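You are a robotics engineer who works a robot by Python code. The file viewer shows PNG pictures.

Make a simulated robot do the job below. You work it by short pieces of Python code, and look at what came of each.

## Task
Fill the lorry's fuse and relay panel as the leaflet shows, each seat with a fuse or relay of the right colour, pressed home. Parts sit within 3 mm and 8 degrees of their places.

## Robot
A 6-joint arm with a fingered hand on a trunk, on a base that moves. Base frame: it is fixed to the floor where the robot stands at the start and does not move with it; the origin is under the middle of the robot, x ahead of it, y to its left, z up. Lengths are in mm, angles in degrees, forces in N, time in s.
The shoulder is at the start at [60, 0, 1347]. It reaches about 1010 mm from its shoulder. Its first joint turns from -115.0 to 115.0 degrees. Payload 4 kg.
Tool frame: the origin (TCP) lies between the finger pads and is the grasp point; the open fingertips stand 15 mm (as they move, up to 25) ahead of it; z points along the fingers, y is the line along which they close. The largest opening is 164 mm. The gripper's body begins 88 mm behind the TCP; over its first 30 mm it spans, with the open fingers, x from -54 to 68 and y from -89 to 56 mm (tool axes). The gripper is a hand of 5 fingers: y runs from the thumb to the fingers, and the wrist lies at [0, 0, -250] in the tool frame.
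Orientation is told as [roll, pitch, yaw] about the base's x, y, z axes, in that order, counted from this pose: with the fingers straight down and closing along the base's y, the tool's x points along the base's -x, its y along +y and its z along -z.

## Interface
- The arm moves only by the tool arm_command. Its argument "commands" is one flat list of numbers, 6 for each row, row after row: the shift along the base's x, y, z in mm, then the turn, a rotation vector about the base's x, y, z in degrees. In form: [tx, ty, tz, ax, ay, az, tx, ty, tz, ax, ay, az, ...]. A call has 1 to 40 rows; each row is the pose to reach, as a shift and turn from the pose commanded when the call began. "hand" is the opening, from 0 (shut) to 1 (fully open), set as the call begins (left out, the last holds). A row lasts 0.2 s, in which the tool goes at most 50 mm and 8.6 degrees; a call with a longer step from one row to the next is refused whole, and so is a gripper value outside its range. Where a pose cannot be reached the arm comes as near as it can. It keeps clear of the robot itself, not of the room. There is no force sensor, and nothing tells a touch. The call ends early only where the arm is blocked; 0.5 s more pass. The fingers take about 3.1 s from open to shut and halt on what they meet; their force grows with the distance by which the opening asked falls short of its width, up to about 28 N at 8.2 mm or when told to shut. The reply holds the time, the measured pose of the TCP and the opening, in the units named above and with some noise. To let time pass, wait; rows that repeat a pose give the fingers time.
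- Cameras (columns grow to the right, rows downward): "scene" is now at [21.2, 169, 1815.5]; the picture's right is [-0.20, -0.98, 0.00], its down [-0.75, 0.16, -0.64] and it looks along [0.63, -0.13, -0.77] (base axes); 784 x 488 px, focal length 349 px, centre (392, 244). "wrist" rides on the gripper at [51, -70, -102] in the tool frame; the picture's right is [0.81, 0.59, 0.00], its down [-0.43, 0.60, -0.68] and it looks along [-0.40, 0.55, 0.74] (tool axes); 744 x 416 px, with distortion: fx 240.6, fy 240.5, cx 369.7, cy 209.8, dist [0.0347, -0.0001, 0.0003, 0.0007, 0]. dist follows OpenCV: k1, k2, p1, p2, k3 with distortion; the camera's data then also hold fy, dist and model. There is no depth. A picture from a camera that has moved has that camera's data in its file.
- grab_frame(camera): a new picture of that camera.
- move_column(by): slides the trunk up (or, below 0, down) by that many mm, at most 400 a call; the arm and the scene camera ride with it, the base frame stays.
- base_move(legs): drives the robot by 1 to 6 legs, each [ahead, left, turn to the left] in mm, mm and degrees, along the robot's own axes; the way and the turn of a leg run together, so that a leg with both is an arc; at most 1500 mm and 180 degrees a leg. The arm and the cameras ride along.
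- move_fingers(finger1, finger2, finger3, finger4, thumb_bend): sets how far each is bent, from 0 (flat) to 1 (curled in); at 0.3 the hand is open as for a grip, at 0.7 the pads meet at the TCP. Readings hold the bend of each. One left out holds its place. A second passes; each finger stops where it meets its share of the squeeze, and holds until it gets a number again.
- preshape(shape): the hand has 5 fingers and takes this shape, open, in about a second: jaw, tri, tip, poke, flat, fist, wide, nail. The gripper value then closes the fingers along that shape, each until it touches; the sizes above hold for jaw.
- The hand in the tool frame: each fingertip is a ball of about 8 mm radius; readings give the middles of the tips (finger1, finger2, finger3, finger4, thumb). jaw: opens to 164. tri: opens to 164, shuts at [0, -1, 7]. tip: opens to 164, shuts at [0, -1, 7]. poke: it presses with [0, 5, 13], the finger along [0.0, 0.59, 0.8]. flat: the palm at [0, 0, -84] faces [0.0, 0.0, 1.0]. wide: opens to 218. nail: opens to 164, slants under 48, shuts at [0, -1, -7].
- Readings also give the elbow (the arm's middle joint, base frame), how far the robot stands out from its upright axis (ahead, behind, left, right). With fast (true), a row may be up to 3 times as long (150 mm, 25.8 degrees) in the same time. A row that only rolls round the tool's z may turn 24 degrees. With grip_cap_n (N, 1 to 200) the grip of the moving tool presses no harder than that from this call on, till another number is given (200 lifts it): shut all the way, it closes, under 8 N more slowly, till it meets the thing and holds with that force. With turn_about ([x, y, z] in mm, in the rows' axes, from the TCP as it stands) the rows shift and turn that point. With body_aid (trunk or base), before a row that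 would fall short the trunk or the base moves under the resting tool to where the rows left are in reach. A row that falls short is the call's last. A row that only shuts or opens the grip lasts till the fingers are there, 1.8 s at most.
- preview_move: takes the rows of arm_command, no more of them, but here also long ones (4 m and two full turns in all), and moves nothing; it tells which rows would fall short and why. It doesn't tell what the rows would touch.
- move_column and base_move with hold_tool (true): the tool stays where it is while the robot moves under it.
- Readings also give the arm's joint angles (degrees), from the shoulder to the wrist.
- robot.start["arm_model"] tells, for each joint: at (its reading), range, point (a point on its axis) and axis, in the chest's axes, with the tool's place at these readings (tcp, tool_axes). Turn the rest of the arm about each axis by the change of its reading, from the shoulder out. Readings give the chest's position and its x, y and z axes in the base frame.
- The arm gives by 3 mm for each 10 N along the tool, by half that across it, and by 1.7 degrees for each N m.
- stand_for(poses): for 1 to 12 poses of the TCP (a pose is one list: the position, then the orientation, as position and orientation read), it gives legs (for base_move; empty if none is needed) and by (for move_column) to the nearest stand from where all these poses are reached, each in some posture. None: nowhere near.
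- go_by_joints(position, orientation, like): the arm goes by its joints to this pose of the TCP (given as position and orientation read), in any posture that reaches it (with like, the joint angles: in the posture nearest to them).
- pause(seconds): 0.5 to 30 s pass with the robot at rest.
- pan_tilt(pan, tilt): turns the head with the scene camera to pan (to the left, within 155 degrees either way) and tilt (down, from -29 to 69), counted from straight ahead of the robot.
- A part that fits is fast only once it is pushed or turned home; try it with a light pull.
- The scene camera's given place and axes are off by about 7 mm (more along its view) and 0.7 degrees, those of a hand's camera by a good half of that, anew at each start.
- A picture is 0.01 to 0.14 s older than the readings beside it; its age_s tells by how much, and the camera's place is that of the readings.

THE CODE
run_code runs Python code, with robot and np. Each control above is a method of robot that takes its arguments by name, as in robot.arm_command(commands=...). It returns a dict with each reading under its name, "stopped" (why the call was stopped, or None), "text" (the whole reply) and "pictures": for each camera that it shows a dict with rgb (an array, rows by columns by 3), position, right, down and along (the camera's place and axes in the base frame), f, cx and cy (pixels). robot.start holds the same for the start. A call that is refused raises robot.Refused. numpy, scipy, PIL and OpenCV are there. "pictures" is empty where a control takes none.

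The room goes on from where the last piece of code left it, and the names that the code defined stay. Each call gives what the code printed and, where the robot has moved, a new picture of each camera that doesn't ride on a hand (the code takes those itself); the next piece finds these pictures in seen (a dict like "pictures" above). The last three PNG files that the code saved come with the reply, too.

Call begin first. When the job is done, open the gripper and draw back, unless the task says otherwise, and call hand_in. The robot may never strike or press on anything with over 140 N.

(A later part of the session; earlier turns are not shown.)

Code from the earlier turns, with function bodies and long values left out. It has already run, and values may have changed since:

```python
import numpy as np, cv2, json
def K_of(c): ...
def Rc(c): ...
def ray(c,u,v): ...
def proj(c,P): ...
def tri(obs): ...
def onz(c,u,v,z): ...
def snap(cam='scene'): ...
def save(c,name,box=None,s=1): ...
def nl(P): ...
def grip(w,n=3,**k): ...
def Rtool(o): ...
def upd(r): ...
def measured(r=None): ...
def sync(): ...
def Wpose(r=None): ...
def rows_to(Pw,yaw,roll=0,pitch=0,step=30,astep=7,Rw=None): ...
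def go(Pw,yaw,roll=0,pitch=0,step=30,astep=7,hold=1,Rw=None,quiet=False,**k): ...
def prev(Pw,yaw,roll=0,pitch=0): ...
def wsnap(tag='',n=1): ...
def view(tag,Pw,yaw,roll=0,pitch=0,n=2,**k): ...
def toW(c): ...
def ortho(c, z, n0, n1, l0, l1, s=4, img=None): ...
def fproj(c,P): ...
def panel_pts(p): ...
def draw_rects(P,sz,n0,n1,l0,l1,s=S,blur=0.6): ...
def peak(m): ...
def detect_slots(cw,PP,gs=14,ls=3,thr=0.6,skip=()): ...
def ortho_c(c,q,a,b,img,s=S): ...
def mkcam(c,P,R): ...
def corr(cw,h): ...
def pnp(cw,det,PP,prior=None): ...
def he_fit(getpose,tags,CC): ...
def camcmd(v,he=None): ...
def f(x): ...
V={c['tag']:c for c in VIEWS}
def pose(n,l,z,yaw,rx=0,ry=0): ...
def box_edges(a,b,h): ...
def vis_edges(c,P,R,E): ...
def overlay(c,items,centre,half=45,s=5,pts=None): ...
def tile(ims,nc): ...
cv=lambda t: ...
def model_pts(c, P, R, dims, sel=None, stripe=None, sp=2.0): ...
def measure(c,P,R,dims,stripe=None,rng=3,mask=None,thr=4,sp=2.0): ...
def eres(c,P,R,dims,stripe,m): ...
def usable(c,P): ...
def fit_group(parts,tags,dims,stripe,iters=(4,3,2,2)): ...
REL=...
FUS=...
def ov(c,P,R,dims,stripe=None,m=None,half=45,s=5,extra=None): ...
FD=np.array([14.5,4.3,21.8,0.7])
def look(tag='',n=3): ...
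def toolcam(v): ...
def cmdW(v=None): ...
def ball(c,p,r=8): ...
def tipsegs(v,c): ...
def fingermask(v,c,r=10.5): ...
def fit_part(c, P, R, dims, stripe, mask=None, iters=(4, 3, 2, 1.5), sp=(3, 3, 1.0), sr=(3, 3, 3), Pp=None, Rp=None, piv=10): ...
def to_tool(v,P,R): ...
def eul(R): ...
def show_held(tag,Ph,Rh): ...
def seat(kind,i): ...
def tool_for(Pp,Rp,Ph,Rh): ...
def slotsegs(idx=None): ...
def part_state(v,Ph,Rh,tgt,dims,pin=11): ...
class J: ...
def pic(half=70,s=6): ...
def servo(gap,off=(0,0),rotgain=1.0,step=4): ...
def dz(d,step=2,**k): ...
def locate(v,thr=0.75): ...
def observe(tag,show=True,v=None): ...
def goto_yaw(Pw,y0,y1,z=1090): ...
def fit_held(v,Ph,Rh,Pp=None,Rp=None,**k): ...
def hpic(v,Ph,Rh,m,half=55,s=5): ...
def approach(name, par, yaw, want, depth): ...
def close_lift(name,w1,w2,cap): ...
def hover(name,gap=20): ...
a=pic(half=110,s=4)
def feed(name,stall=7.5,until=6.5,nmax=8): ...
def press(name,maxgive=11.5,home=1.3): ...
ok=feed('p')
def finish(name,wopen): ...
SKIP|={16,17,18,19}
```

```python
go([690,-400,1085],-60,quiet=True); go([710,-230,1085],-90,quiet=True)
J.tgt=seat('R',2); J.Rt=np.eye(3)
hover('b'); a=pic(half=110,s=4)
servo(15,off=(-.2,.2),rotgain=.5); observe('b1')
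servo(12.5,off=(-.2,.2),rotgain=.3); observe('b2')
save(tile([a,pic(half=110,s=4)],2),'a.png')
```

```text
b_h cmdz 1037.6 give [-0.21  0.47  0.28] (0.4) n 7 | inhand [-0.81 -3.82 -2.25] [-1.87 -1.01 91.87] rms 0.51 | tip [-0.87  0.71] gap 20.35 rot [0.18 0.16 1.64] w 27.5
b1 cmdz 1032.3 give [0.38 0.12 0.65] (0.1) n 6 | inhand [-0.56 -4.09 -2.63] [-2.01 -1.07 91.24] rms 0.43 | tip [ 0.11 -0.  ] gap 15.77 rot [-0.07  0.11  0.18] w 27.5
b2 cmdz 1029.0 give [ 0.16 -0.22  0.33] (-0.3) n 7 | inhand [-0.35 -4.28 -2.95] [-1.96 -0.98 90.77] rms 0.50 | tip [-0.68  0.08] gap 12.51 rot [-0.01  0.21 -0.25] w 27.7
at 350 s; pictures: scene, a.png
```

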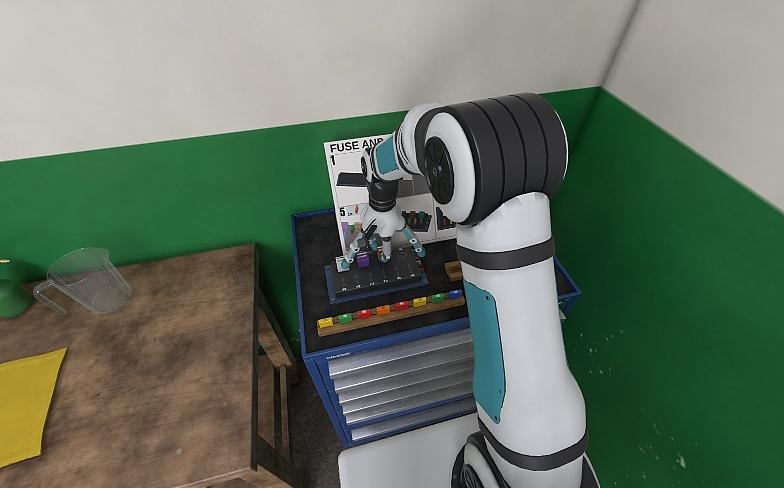

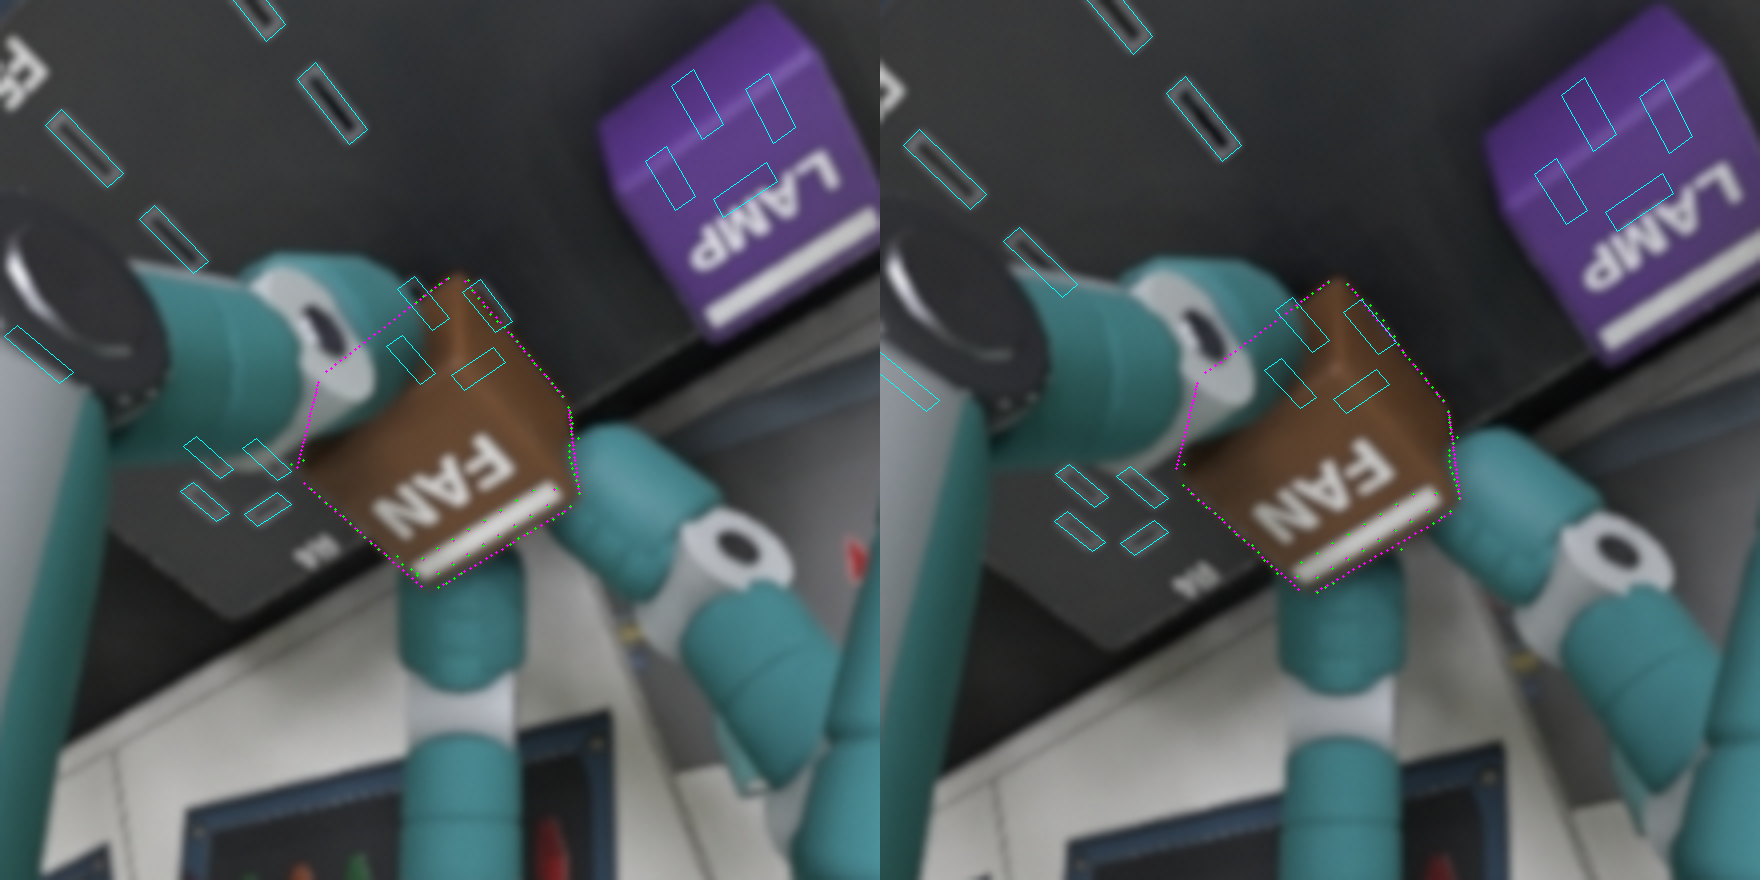

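```python
servo(11.5,off=(-.2,.2),rotgain=0); observe('b3')
ok=feed('b')
if ok:
    upd(grip(10,n=3,grip_cap_n=28)); ok=press('b'); print(ok)
save(pic(),'a.png')
```

```text
b3 cmdz 1028.0 give [0.38 0.01 0.19] (-0.2) n 7 | inhand [-0.51 -4.08 -2.68] [-1.95 -0.9  91.05] rms 0.48 | tip [0.17 0.3 ] gap 11.07 rot [0.02 0.28 0.02] w 27.7
b_f0 cmdz 1026.5 give [0.12 0.27 0.36] (0.7) n 7 | inhand [-0.5  -3.93 -2.8 ] [-2.27 -0.43 90.97] rms 0.44 | tip [-0.27  0.35] gap 9.87 rot [-0.31  0.8  -0.09] w 27.5
b_f1 cmdz 1025.0 give [ 0.03 -0.14  0.75] (0.7) n 7 | inhand [-0.52 -3.86 -2.91] [-1.6  -0.56 91.06] rms 0.45 | tip [-0.19  0.33] gap 8.87 rot [ 0.34  0.65 -0.01] w 27.6
b_f2 cmdz 1023.5 give [0.06 0.1  1.67] (1.6) n 7 | inhand [-0.51 -3.83 -2.97] [-1.97 -0.41 91.  ] rms 0.42 | tip [-0.22  0.35] gap 8.35 rot [-0.03  0.78 -0.05] w 27.6
b_f3 cmdz 1022.0 give [ 0.09 -0.23  2.32] (2.8) n 7 | inhand [-0.51 -3.81 -3.08] [-1.48 -0.25 91.05] rms 0.45 | tip [-0.25  0.35] gap 7.61 rot [0.5  0.92 0.  ] w 27.7
b_f4 cmdz 1020.5 give [0.23 0.04 2.52] (1.7) n 6 | inhand [-0.54 -3.75 -3.14] [-1.91 -0.16 91.19] rms 0.44 | tip [-0.09  0.3 ] gap 6.36 rot [0.06 0.96 0.14] w 27.9
b_p0 cmdz 1018.5 give [0.32 0.13 3.57] (3.4) n 7 | inhand [-0.52 -3.68 -3.41] [-2.14  0.24 91.08] rms 0.48 | tip [-0.18  0.26] gap 5.69 rot [-0.17  1.38  0.04] w 28.0
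b_p1 cmdz 1016.5 give [0.41 0.19 4.8 ] (4.3) n 7 | inhand [-0.46 -3.84 -3.7 ] [-2.32  0.11 91.09] rms 0.40 | tip [-0.17  0.25] gap 5.21 rot [-0.34  1.25  0.07] w 28.7
b_p2 cmdz 1014.5 give [0.46 0.24 6.14] (5.8) n 7 | inhand [-0.56 -3.74 -3.68] [-2.29  0.18 91.23] rms 0.44 | tip [-0.06  0.22] gap 4.53 rot [-0.31  1.32  0.22] w 28.9
b_p3 cmdz 1012.5 give [ 0.4  -0.08  4.99] (5.0) n 7 | inhand [-0.76 -3.59 -3.41] [-1.66  0.34 91.47] rms 0.50 | tip [-0.08  0.11] gap 1.10 rot [0.33 1.47 0.44] w 29.0
b_p4 cmdz 1010.5 give [ 0.32 -0.07  6.09] (7.1) n 7 | inhand [-0.8  -3.6  -3.58] [-1.53  0.33 91.48] rms 0.50 | tip [-0.14  0.16] gap 0.37 rot [0.45 1.41 0.47] w 29.1
b_p5 cmdz 1008.5 give [-0.32  0.03  7.12] (7.3) n 7 | inhand [-0.99 -3.54 -4.24] [-1.29 -0.59 90.88] rms 0.45 | tip [-0.14  0.2 ] gap 0.04 rot [ 0.68  0.54 -0.12] w 29.5
True
at 363 s; pictures: scene, a.png
```

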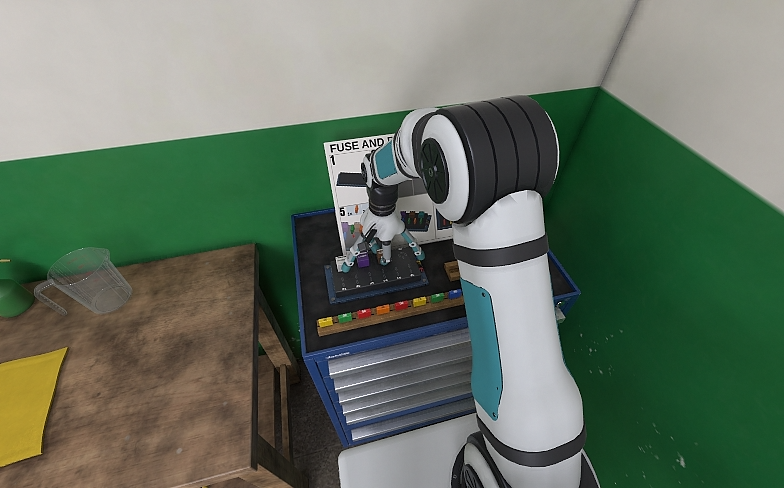

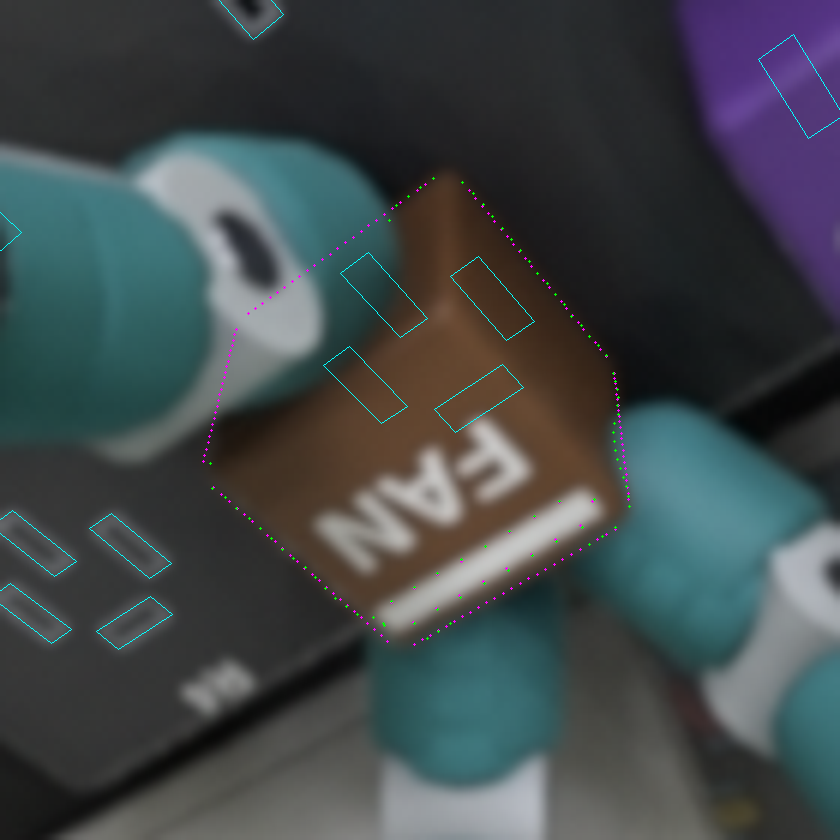

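```python
assert finish('b',46); SKIP|={20,21,22,23}
go([690,-290,1085],-120,quiet=True); go([679,-400,1080],-180,quiet=True)
approach('t',REL['teal'],-180,np.array([0,-3.2]),2.1)
close_lift('t',36,10,22)
```

```text
b_u cmdz 1016.6 give [-0.13 -0.1  -0.05] (-0.6) n 7 | inhand [-0.92 -3.85 -3.37] [-1.17 -1.01 91.19] rms 0.47 | tip [-0.03  0.27] gap 0.13 rot [0.83 0.17 0.16] w 29.3
b_pull cmdz 1018.5 give [ 0.08 -0.19 -1.42] (-2.0) n 7 | inhand [-0.9  -4.03 -2.79] [-1.15 -0.98 91.2 ] rms 0.44 | tip [0.   0.26] gap 0.13 rot [0.87 0.14 0.16] w 28.4
b_rel cmdz 1016.7 give [0.09 0.15 0.4 ] (0.7) n 7 | inhand [-0.77 -4.27 -3.15] [-1.84 -1.05 90.67] rms 0.34 | tip [-0.18  0.21] gap 0.51 rot [ 0.1   0.09 -0.37] w 45.4
above: off [ 0.77 -0.53  0.06] rms 0.24
down top in tool [ 0.51 -4.49 -1.75] tilt/yaw [-0.21 -0.21 89.6 ]
centred top in tool [-0.1  -2.83 -2.09] tilt/yaw [ 0.09 -0.25 89.91]
gripped top in tool [-0.18 -2.59 -2.7 ] tilt/yaw [ 0.69 -0.98 90.75]
35.7 [[89.8, -29.2, 4.8], [12.4, 19.1, 3.4], [-11.5, 17.6, 5.4], [-89.6, -28.9, 4.5], [0.0, -20.8, 4.2]]
lifted top in tool [-0.25 -2.84 -2.68] tilt/yaw [ 1.04 -0.49 89.29]
{'x': array([-0.01, -0.34,  0.02,  0.5 ,  0.36,  1.45]), 'sd': array([0.3 , 0.36, 0.52, 1.1 , 0.88, 0.68]), 'rms': np.float64(0.390341088753989), 'n': 82}
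at 388 s; pictures: scene, a.png
```

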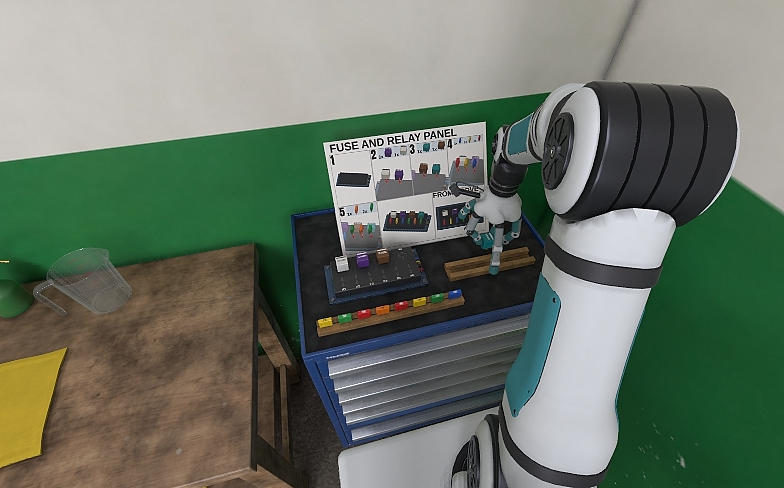

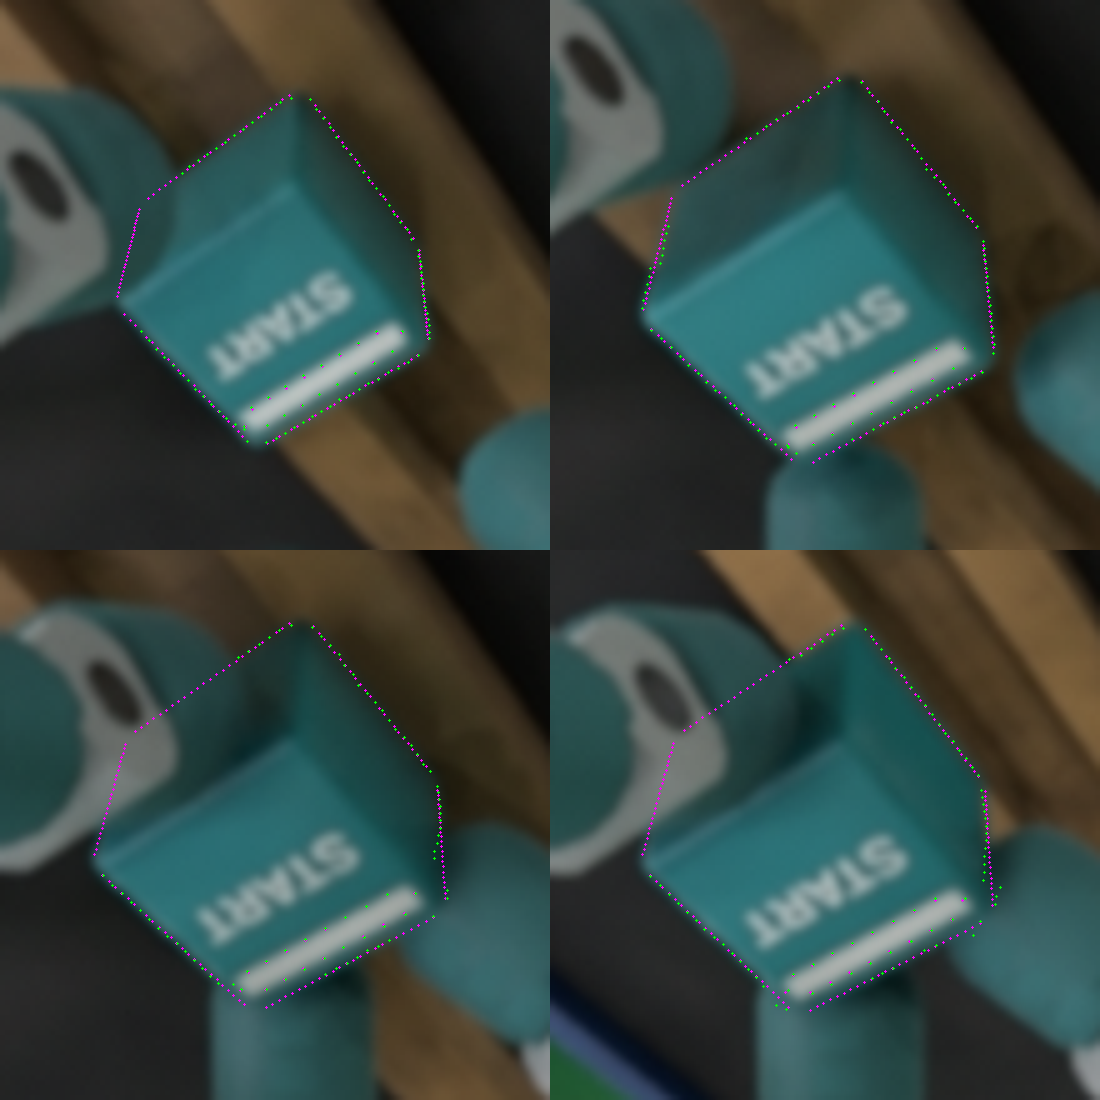

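```python
go([685,-350,1085],-120,quiet=True); go([715,-260,1085],-90,quiet=True)
J.tgt=seat('R',3); J.Rt=np.eye(3)
hover('t'); a=pic(half=130,s=3)
servo(15,off=(-.2,.2),rotgain=.5); observe('t1')
servo(12.5,off=(-.2,.2),rotgain=.3); observe('t2')
save(tile([a,pic(half=130,s=3)],2),'a.png')
```

```text
t_h cmdz 1037.1 give [0.48 0.12 0.02] (0.6) n 5 | inhand [ 0.18 -3.47 -2.76] [ 0.11 -0.41 90.2 ] rms 0.38 | tip [-0.18 -0.05] gap 20.11 rot [-0.94  0.06  0.83] w 34.7
t1 cmdz 1032.0 give [ 0.18 -0.42  0.2 ] (-0.1) n 5 | inhand [-0.13 -3.08 -2.36] [ 0.12 -0.1  90.53] rms 0.36 | tip [-0.33 -0.65] gap 14.77 rot [-0.46  0.36  0.65] w 34.7
t2 cmdz 1029.8 give [ 0.13 -0.18 -0.44] (-0.8) n 5 | inhand [ 0.11 -3.39 -2.77] [ 0.06 -0.32 90.01] rms 0.32 | tip [-0.4   0.62] gap 12.26 rot [-0.43  0.01  0.09] w 34.7
at 398 s; pictures: scene, a.png
```

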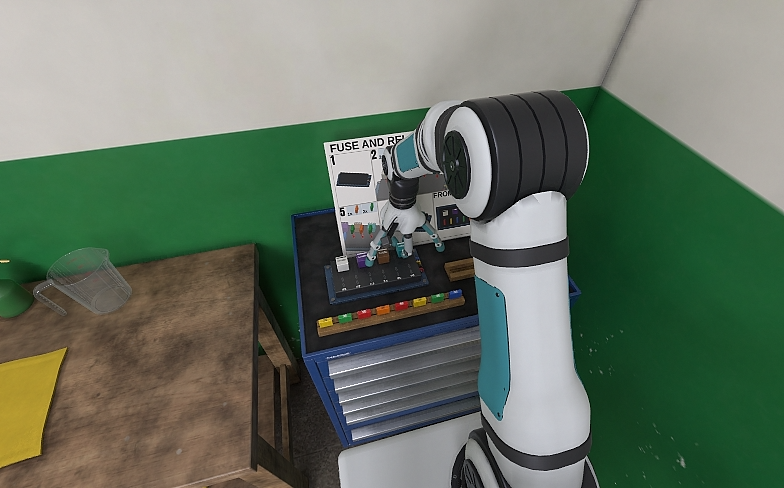

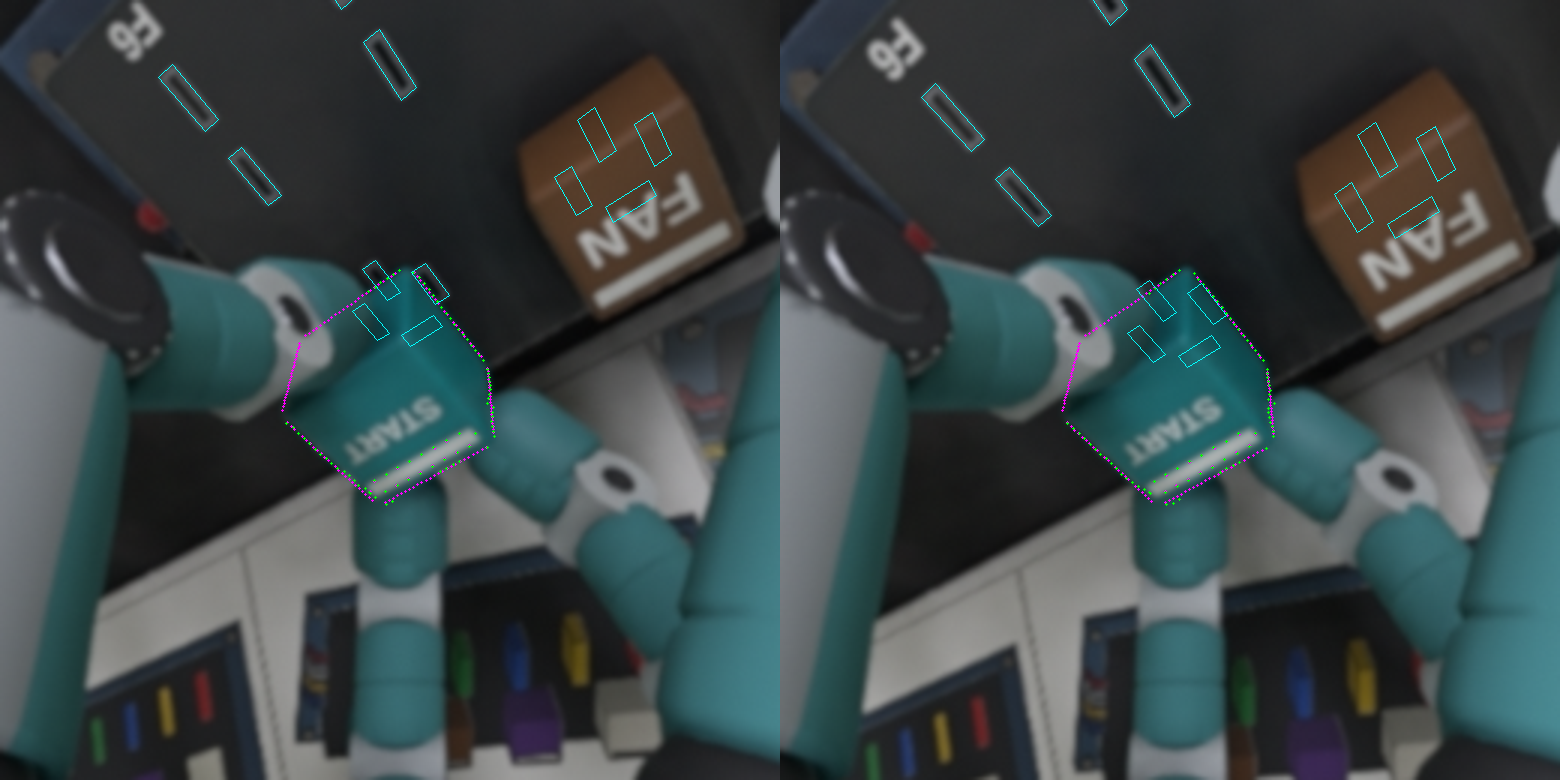

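```python
servo(11.5,off=(-.2,.2),rotgain=0); observe('t3')
ok=feed('t')
if ok:
    upd(grip(10,n=3,grip_cap_n=28)); ok=press('t'); print(ok)
save(pic(),'a.png')
```

```text
t3 cmdz 1029.0 give [ 0.57 -0.79  0.23] (0.3) n 5 | inhand [ 0.08 -3.27 -2.67] [ 0.2  -0.09 90.33] rms 0.42 | tip [ 0.2  -0.37] gap 12.08 rot [-0.31  0.26  0.48] w 34.4
t_f0 cmdz 1027.0 give [ 0.26 -0.52  0.08] (-0.6) n 5 | inhand [ 0.04 -3.45 -2.82] [ 1.17  0.17 90.03] rms 0.31 | tip [-0.47  0.5 ] gap 10.08 rot [0.67 0.53 0.14] w 34.3
t_f1 cmdz 1025.5 give [ 0.2  -0.4   0.48] (0.5) n 5 | inhand [ 0.07 -3.44 -3.  ] [ 0.88  0.28 90.13] rms 0.34 | tip [-0.59  0.47] gap 9.15 rot [0.4  0.65 0.23] w 34.3
t_f2 cmdz 1024.0 give [ 0.21 -0.3   1.34] (0.9) n 5 | inhand [ 0.03 -3.43 -3.02] [ 0.82  0.27 90.1 ] rms 0.36 | tip [-0.58  0.49] gap 8.54 rot [0.34 0.67 0.2 ] w 34.3
t_f3 cmdz 1022.5 give [ 0.21 -0.22  2.63] (2.1) n 5 | inhand [ 0.06 -3.42 -3.09] [ 0.77  0.39 90.03] rms 0.32 | tip [-0.62  0.57] gap 8.40 rot [0.28 0.74 0.15] w 34.3
t_f4 cmdz 1021.0 give [ 0.24 -0.51  2.61] (3.3) n 5 | inhand [ 0.08 -3.44 -3.26] [ 1.09  0.2  90.22] rms 0.36 | tip [-0.48  0.51] gap 7.04 rot [0.61 0.54 0.34] w 34.3
t_f5 cmdz 1019.5 give [ 0.37 -0.48  3.42] (3.2) n 5 | inhand [-0.02 -3.44 -3.27] [ 1.1   0.51 90.  ] rms 0.41 | tip [-0.56  0.44] gap 6.37 rot [0.62 0.87 0.11] w 34.4
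t_p0 cmdz 1017.5 give [ 0.48 -0.23  4.42] (4.1) n 5 | inhand [ 0.12 -3.39 -3.77] [ 0.49  0.63 90.06] rms 0.38 | tip [-0.47  0.44] gap 5.87 rot [0.01 0.98 0.18] w 34.7
t_p1 cmdz 1015.5 give [ 0.55 -0.43  5.62] (6.1) n 5 | inhand [ 0.03 -3.45 -3.98] [ 0.93  0.7  90.11] rms 0.40 | tip [-0.49  0.45] gap 5.28 rot [0.45 1.03 0.2 ] w 35.6
t_p2 cmdz 1013.5 give [ 0.63 -0.25  7.07] (8.0) n 5 | inhand [ 0.03 -3.41 -4.12] [ 0.68  0.87 90.15] rms 0.42 | tip [-0.48  0.46] gap 4.87 rot [0.19 1.19 0.26] w 35.6
t_p3 cmdz 1011.5 give [ 0.67 -0.24  5.51] (4.8) n 5 | inhand [-0.1  -3.48 -3.9 ] [ 0.76  0.69 90.27] rms 0.46 | tip [-0.41  0.37] gap 1.09 rot [0.24 1.04 0.39] w 36.2
t_p4 cmdz 1009.5 give [ 0.63 -0.36  6.69] (6.0) n 5 | inhand [-0.09 -3.64 -4.1 ] [ 1.07  0.37 90.32] rms 0.48 | tip [-0.4   0.45] gap 0.47 rot [0.55 0.7  0.48] w 36.0
t_p5 cmdz 1007.5 give [ 0.52 -0.45  8.16] (7.6) n 4 | inhand [-0.18 -3.8  -4.22] [ 1.23 -0.06 90.45] rms 0.47 | tip [-0.4   0.39] gap 0.06 rot [0.73 0.3  0.57] w 36.4
True
at 412 s; pictures: scene, a.png
```

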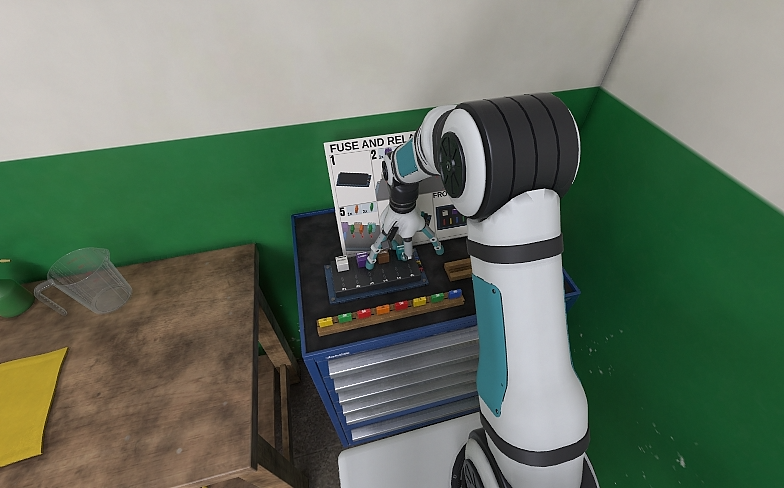

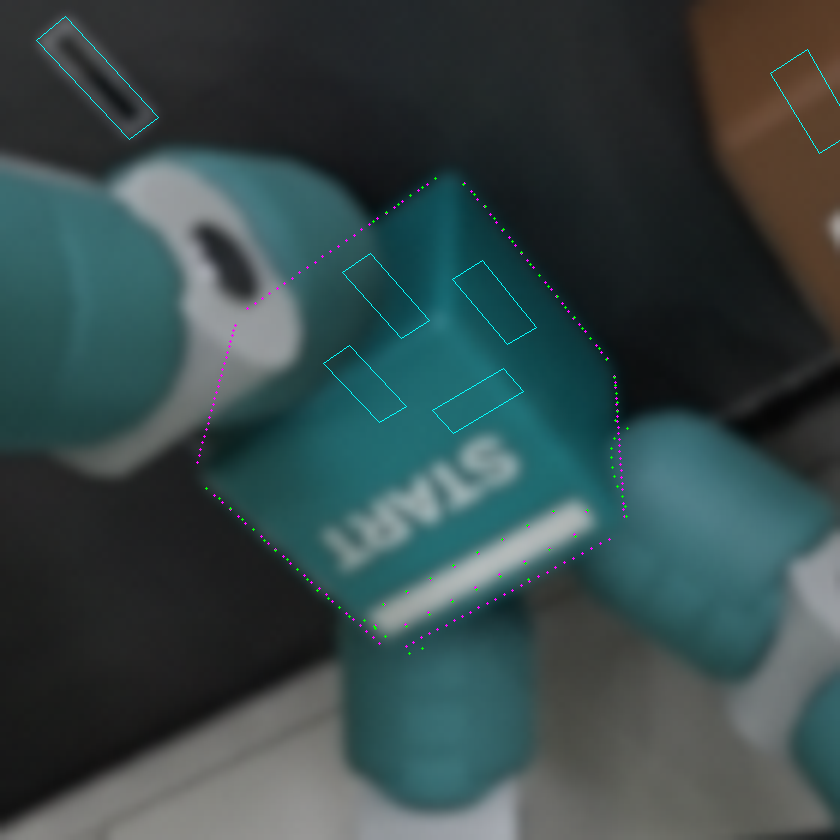

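```python
assert finish('t',46); SKIP|={24,25,26,27}
go([640,-220,1085],-90,quiet=True)
upd(grip(10,n=8)); v=look('pinch10'); print(v['tips'],v['width'])
save(v,'a.png',(220,100,500,330),5)
upd(grip(20,n=4))
```

```text
t_u cmdz 1016.6 give [ 0.26 -0.44  0.15] (0.6) n 4 | inhand [ 0.01 -3.68 -3.35] [ 0.91 -0.2  90.21] rms 0.47 | tip [-0.45  0.38] gap 0.34 rot [0.41 0.16 0.34] w 35.8
t_pull cmdz 1018.8 give [ 0.21 -0.38 -1.38] (-1.2) n 5 | inhand [ 0.   -3.77 -3.05] [ 1.1  -0.38 90.23] rms 0.40 | tip [-0.42  0.53] gap 0.66 rot [ 0.55 -0.14  0.39] w 35.6
t_rel cmdz 1017.0 give [ 0.45 -0.3  -0.09] (0.3) n 4 | inhand [ 0.07 -4.09 -3.5 ] [ 0.52 -0.75 90.15] rms 0.29 | tip [-0.3   0.32] gap 0.60 rot [-0.   -0.41  0.31] w 47.2
[[ 112.2  -36.6  -10.8]
 [   9.1   10.2    7.7]
 [  -8.5   10.3    7.1]
 [-110.5  -35.6   -8.5]
 [  -0.2  -12.9    7.1]] 9.3
at 426 s; pictures: scene, a.png
```

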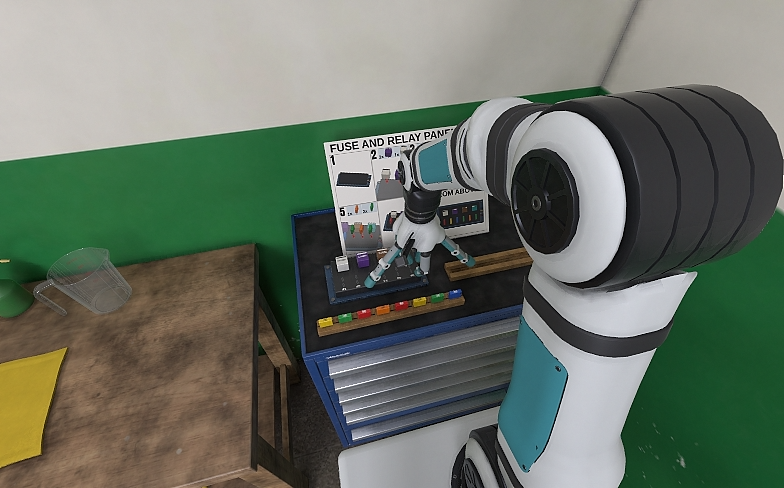

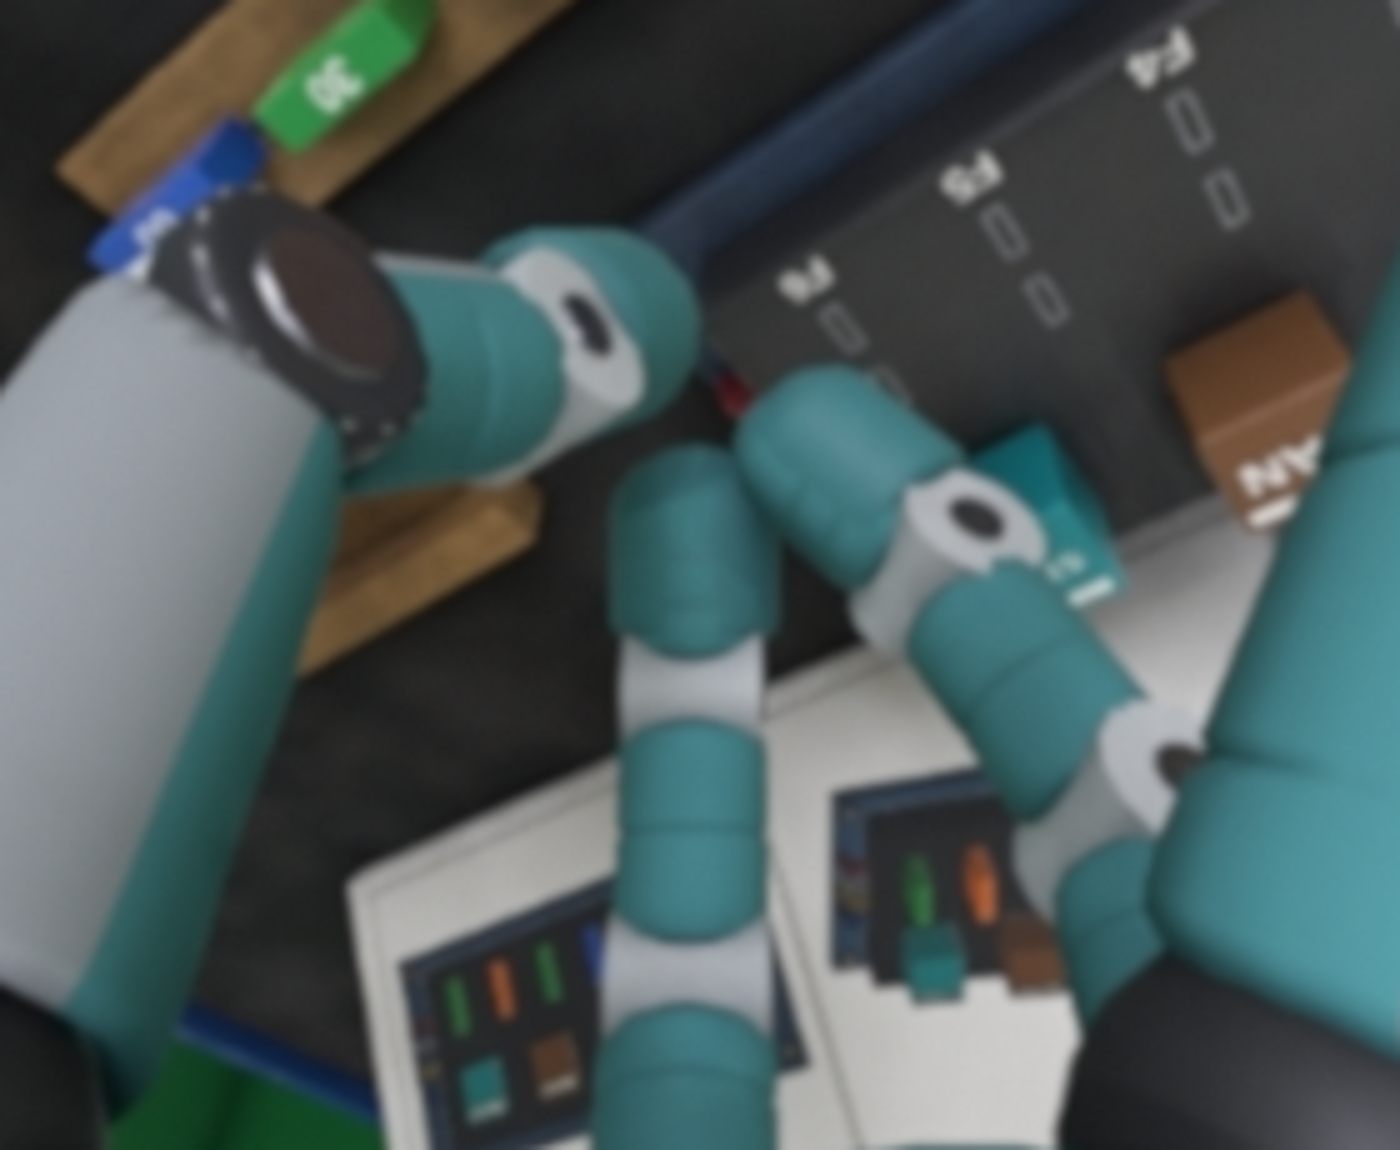

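```python
c=toolcam(v)
def onplane(c,u,v_,nrm,d):
    o,r=ray(c,u,v_); nrm=np.array(nrm); return o+r*(d-o@nrm)/(r@nrm)
px=lambda x,y:(220+(x+.5)/5-.5,100+(y+.5)/5-.5)
print('thumb DIP',onplane(c,*px(587,325),[1,0,0],10),'PIP',onplane(c,*px(330,298),[1,0,0],11))
e=np.array([np.cos(np.radians(54)),np.sin(np.radians(54)),0]); s_=np.array([e[1],-e[0],0])
for n_,p_ in(('DIP',px(977,517)),('PIP',px(1185,765))):
    q=onplane(c,*p_,s_,9.5); print('f2',n_,q@e,q[2])
```

```text
thumb DIP [ 10.   -26.91 -15.6 ] PIP [ 11.   -47.88 -40.43]
f2 DIP 28.63736139403072 -9.25285872728233
f2 PIP 44.7779686030479 -37.522163163014866
at 426 s; pictures: none, as the robot has not moved
```

```python
J.dims,J.stripe=FD,None
upd(grip(24,n=3))
go([602,-90,1075],-90,quiet=True)
approach('r',FUS['r1'],-90,np.array([0,-1.8]),-1.5)
save(tile(J.ims,2),'a.png')
```

```text
above: off [ 0.78 -0.04 -0.16] rms 0.56
down top in tool [ 0.97 -3.05  1.63] tilt/yaw [ -0.02   0.18 179.59]
centred top in tool [ 0.22 -1.74  1.89] tilt/yaw [ -0.14   0.16 179.34]
at 434 s; pictures: scene, a.png
```

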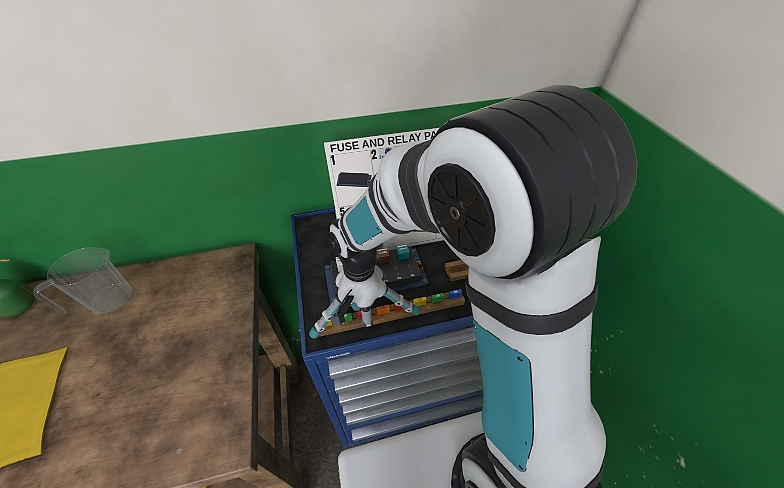

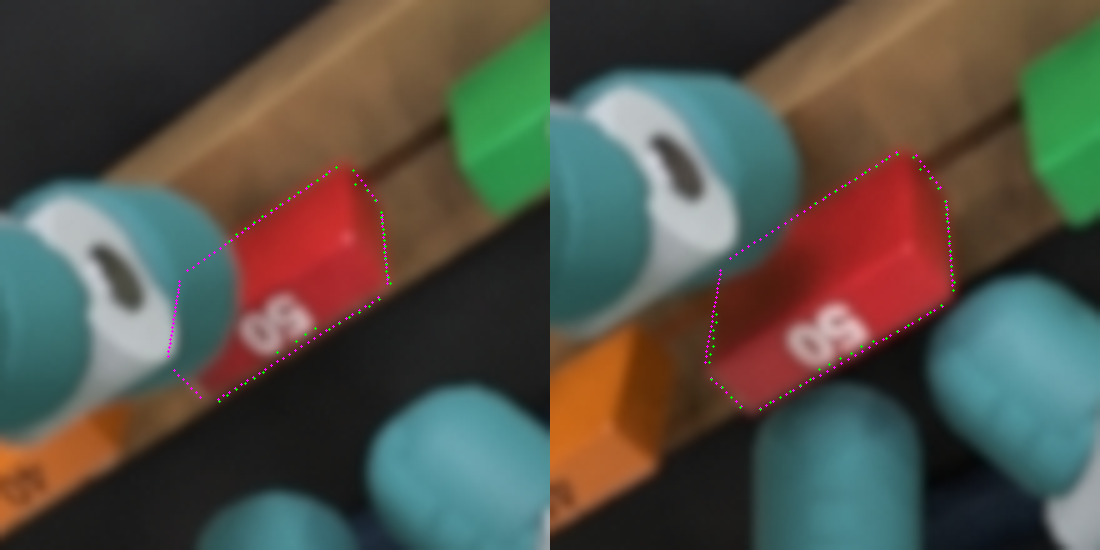

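```python
grip(15,n=4); r=upd(grip(0,n=8,grip_cap_n=18)); print(r['width'],r['fingertips'],r['bend'])
v=look('r_c'); Ph,Rh,m,inf=fit_held(v,J.Ph,J.Rh,sp=(3,3,.7)); show_held('gripped',Ph,Rh); print(inf)
a=hpic(v,Ph,Rh,m,half=45,s=7)
dz(20,step=4); dz(25,step=12)
v=look('r_d'); Ph,Rh,m,inf=fit_held(v,Ph,Rh,sp=(3,3,.7)); show_held('lifted',Ph,Rh); print(inf,v['tips'])
save(tile([a,hpic(v,Ph,Rh,m,half=45,s=7)],2),'a.png')
```

```text
14.5 [[89.2, -28.5, 4.6], [6.1, 9.0, 5.2], [-5.5, 9.6, 3.7], [-92.2, -29.7, 3.8], [-0.4, -11.3, 4.2]] [0.27, 0.7, 0.7, 0.25, 0.67]
gripped top in tool [ 0.31 -2.7   2.1 ] tilt/yaw [ -2.94   1.88 178.11]
{'x': array([-0.22, -0.48,  0.19, -2.77, -1.78,  1.18]), 'sd': array([0.27, 0.4 , 0.68, 0.92, 1.21, 1.12]), 'rms': np.float64(0.5313627189690356), 'n': 43}
lifted top in tool [ 0.9  -3.34  2.23] tilt/yaw [ -5.76   1.72 176.84]
{'x': array([ 0.58, -0.16,  0.09, -2.82,  0.04,  1.18]), 'sd': array([0.27, 0.49, 0.69, 0.99, 1.2 , 1.99]), 'rms': np.float64(0.36346505367727466), 'n': 31} [[ 89.2 -28.5   4.6]
 [  5.9   8.8   5.3]
 [ -6.9   8.9   4.9]
 [-89.9 -29.2   5. ]
 [  0.5  -9.2   3.8]]
at 441 s; pictures: scene, a.png
```

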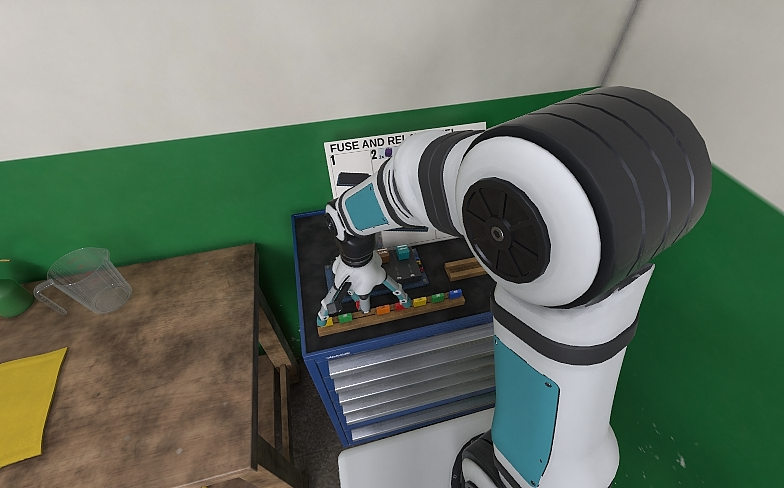

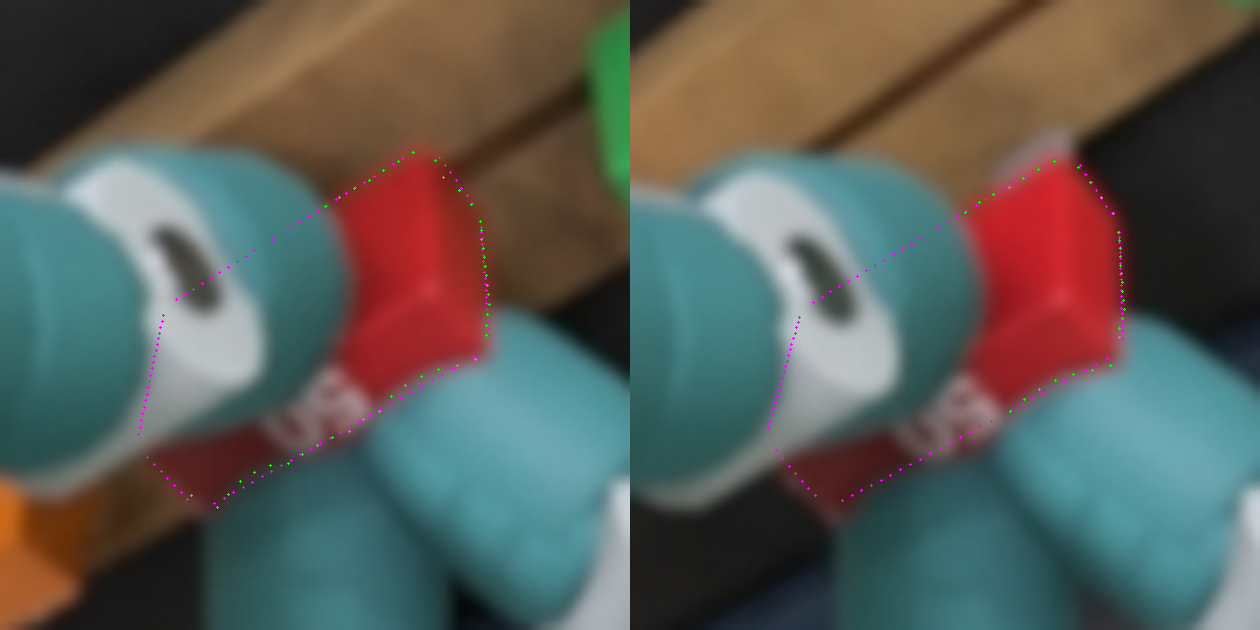

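```python
J.Ph,J.Rh=Ph,Rh
dz(30,step=15)
J.tgt=seat('F',0); print(J.tgt)
go([650,-70,1078],-45,quiet=True); go([696,-55,1075],0,quiet=True); go([696,-55,1045],0,step=10,quiet=True)
v=look('r_e',n=5); print(v['tips'])
Ph,Rh,m,inf=fit_held(v,J.Ph,J.Rh,sp=(3,3,.7)); show_held('hover',Ph,Rh)
def bladeseg(P,R,Lb=12.7,sx=1):
    x0,x1=sx*8.46-4,sx*8.46+4; h=FD[2]
    return P+np.array([[x0,0,-h],[x0,0,-h-Lb],[x1,0,-h-Lb],[x1,0,-h]])@R.T
save(tile([ov(toolcam(v),Ph,Rh,FD,None,m,half=42,s=9,extra=[bladeseg(Ph,Rh)]),ov(toolcam(V['r_b']),*to_tool(V['r_b'],*pose(*FUS['r1'])),FD,None,None,half=42,s=9)],2),'a.png')
save(v,'w.png',(150,0,600,380),2.5)
```

```text
[695.99 -56.01 993.73]
[[ 89.2 -28.5   4.6]
 [  5.8   8.    5.1]
 [ -6.7   9.9   4.3]
 [-89.9 -29.2   5. ]
 [ -0.4  -9.2   4.1]]
hover top in tool [ 0.72 -2.6   2.14] tilt/yaw [ -3.68   1.94 176.79]
at 447 s; pictures: scene, a.png, w.png
```

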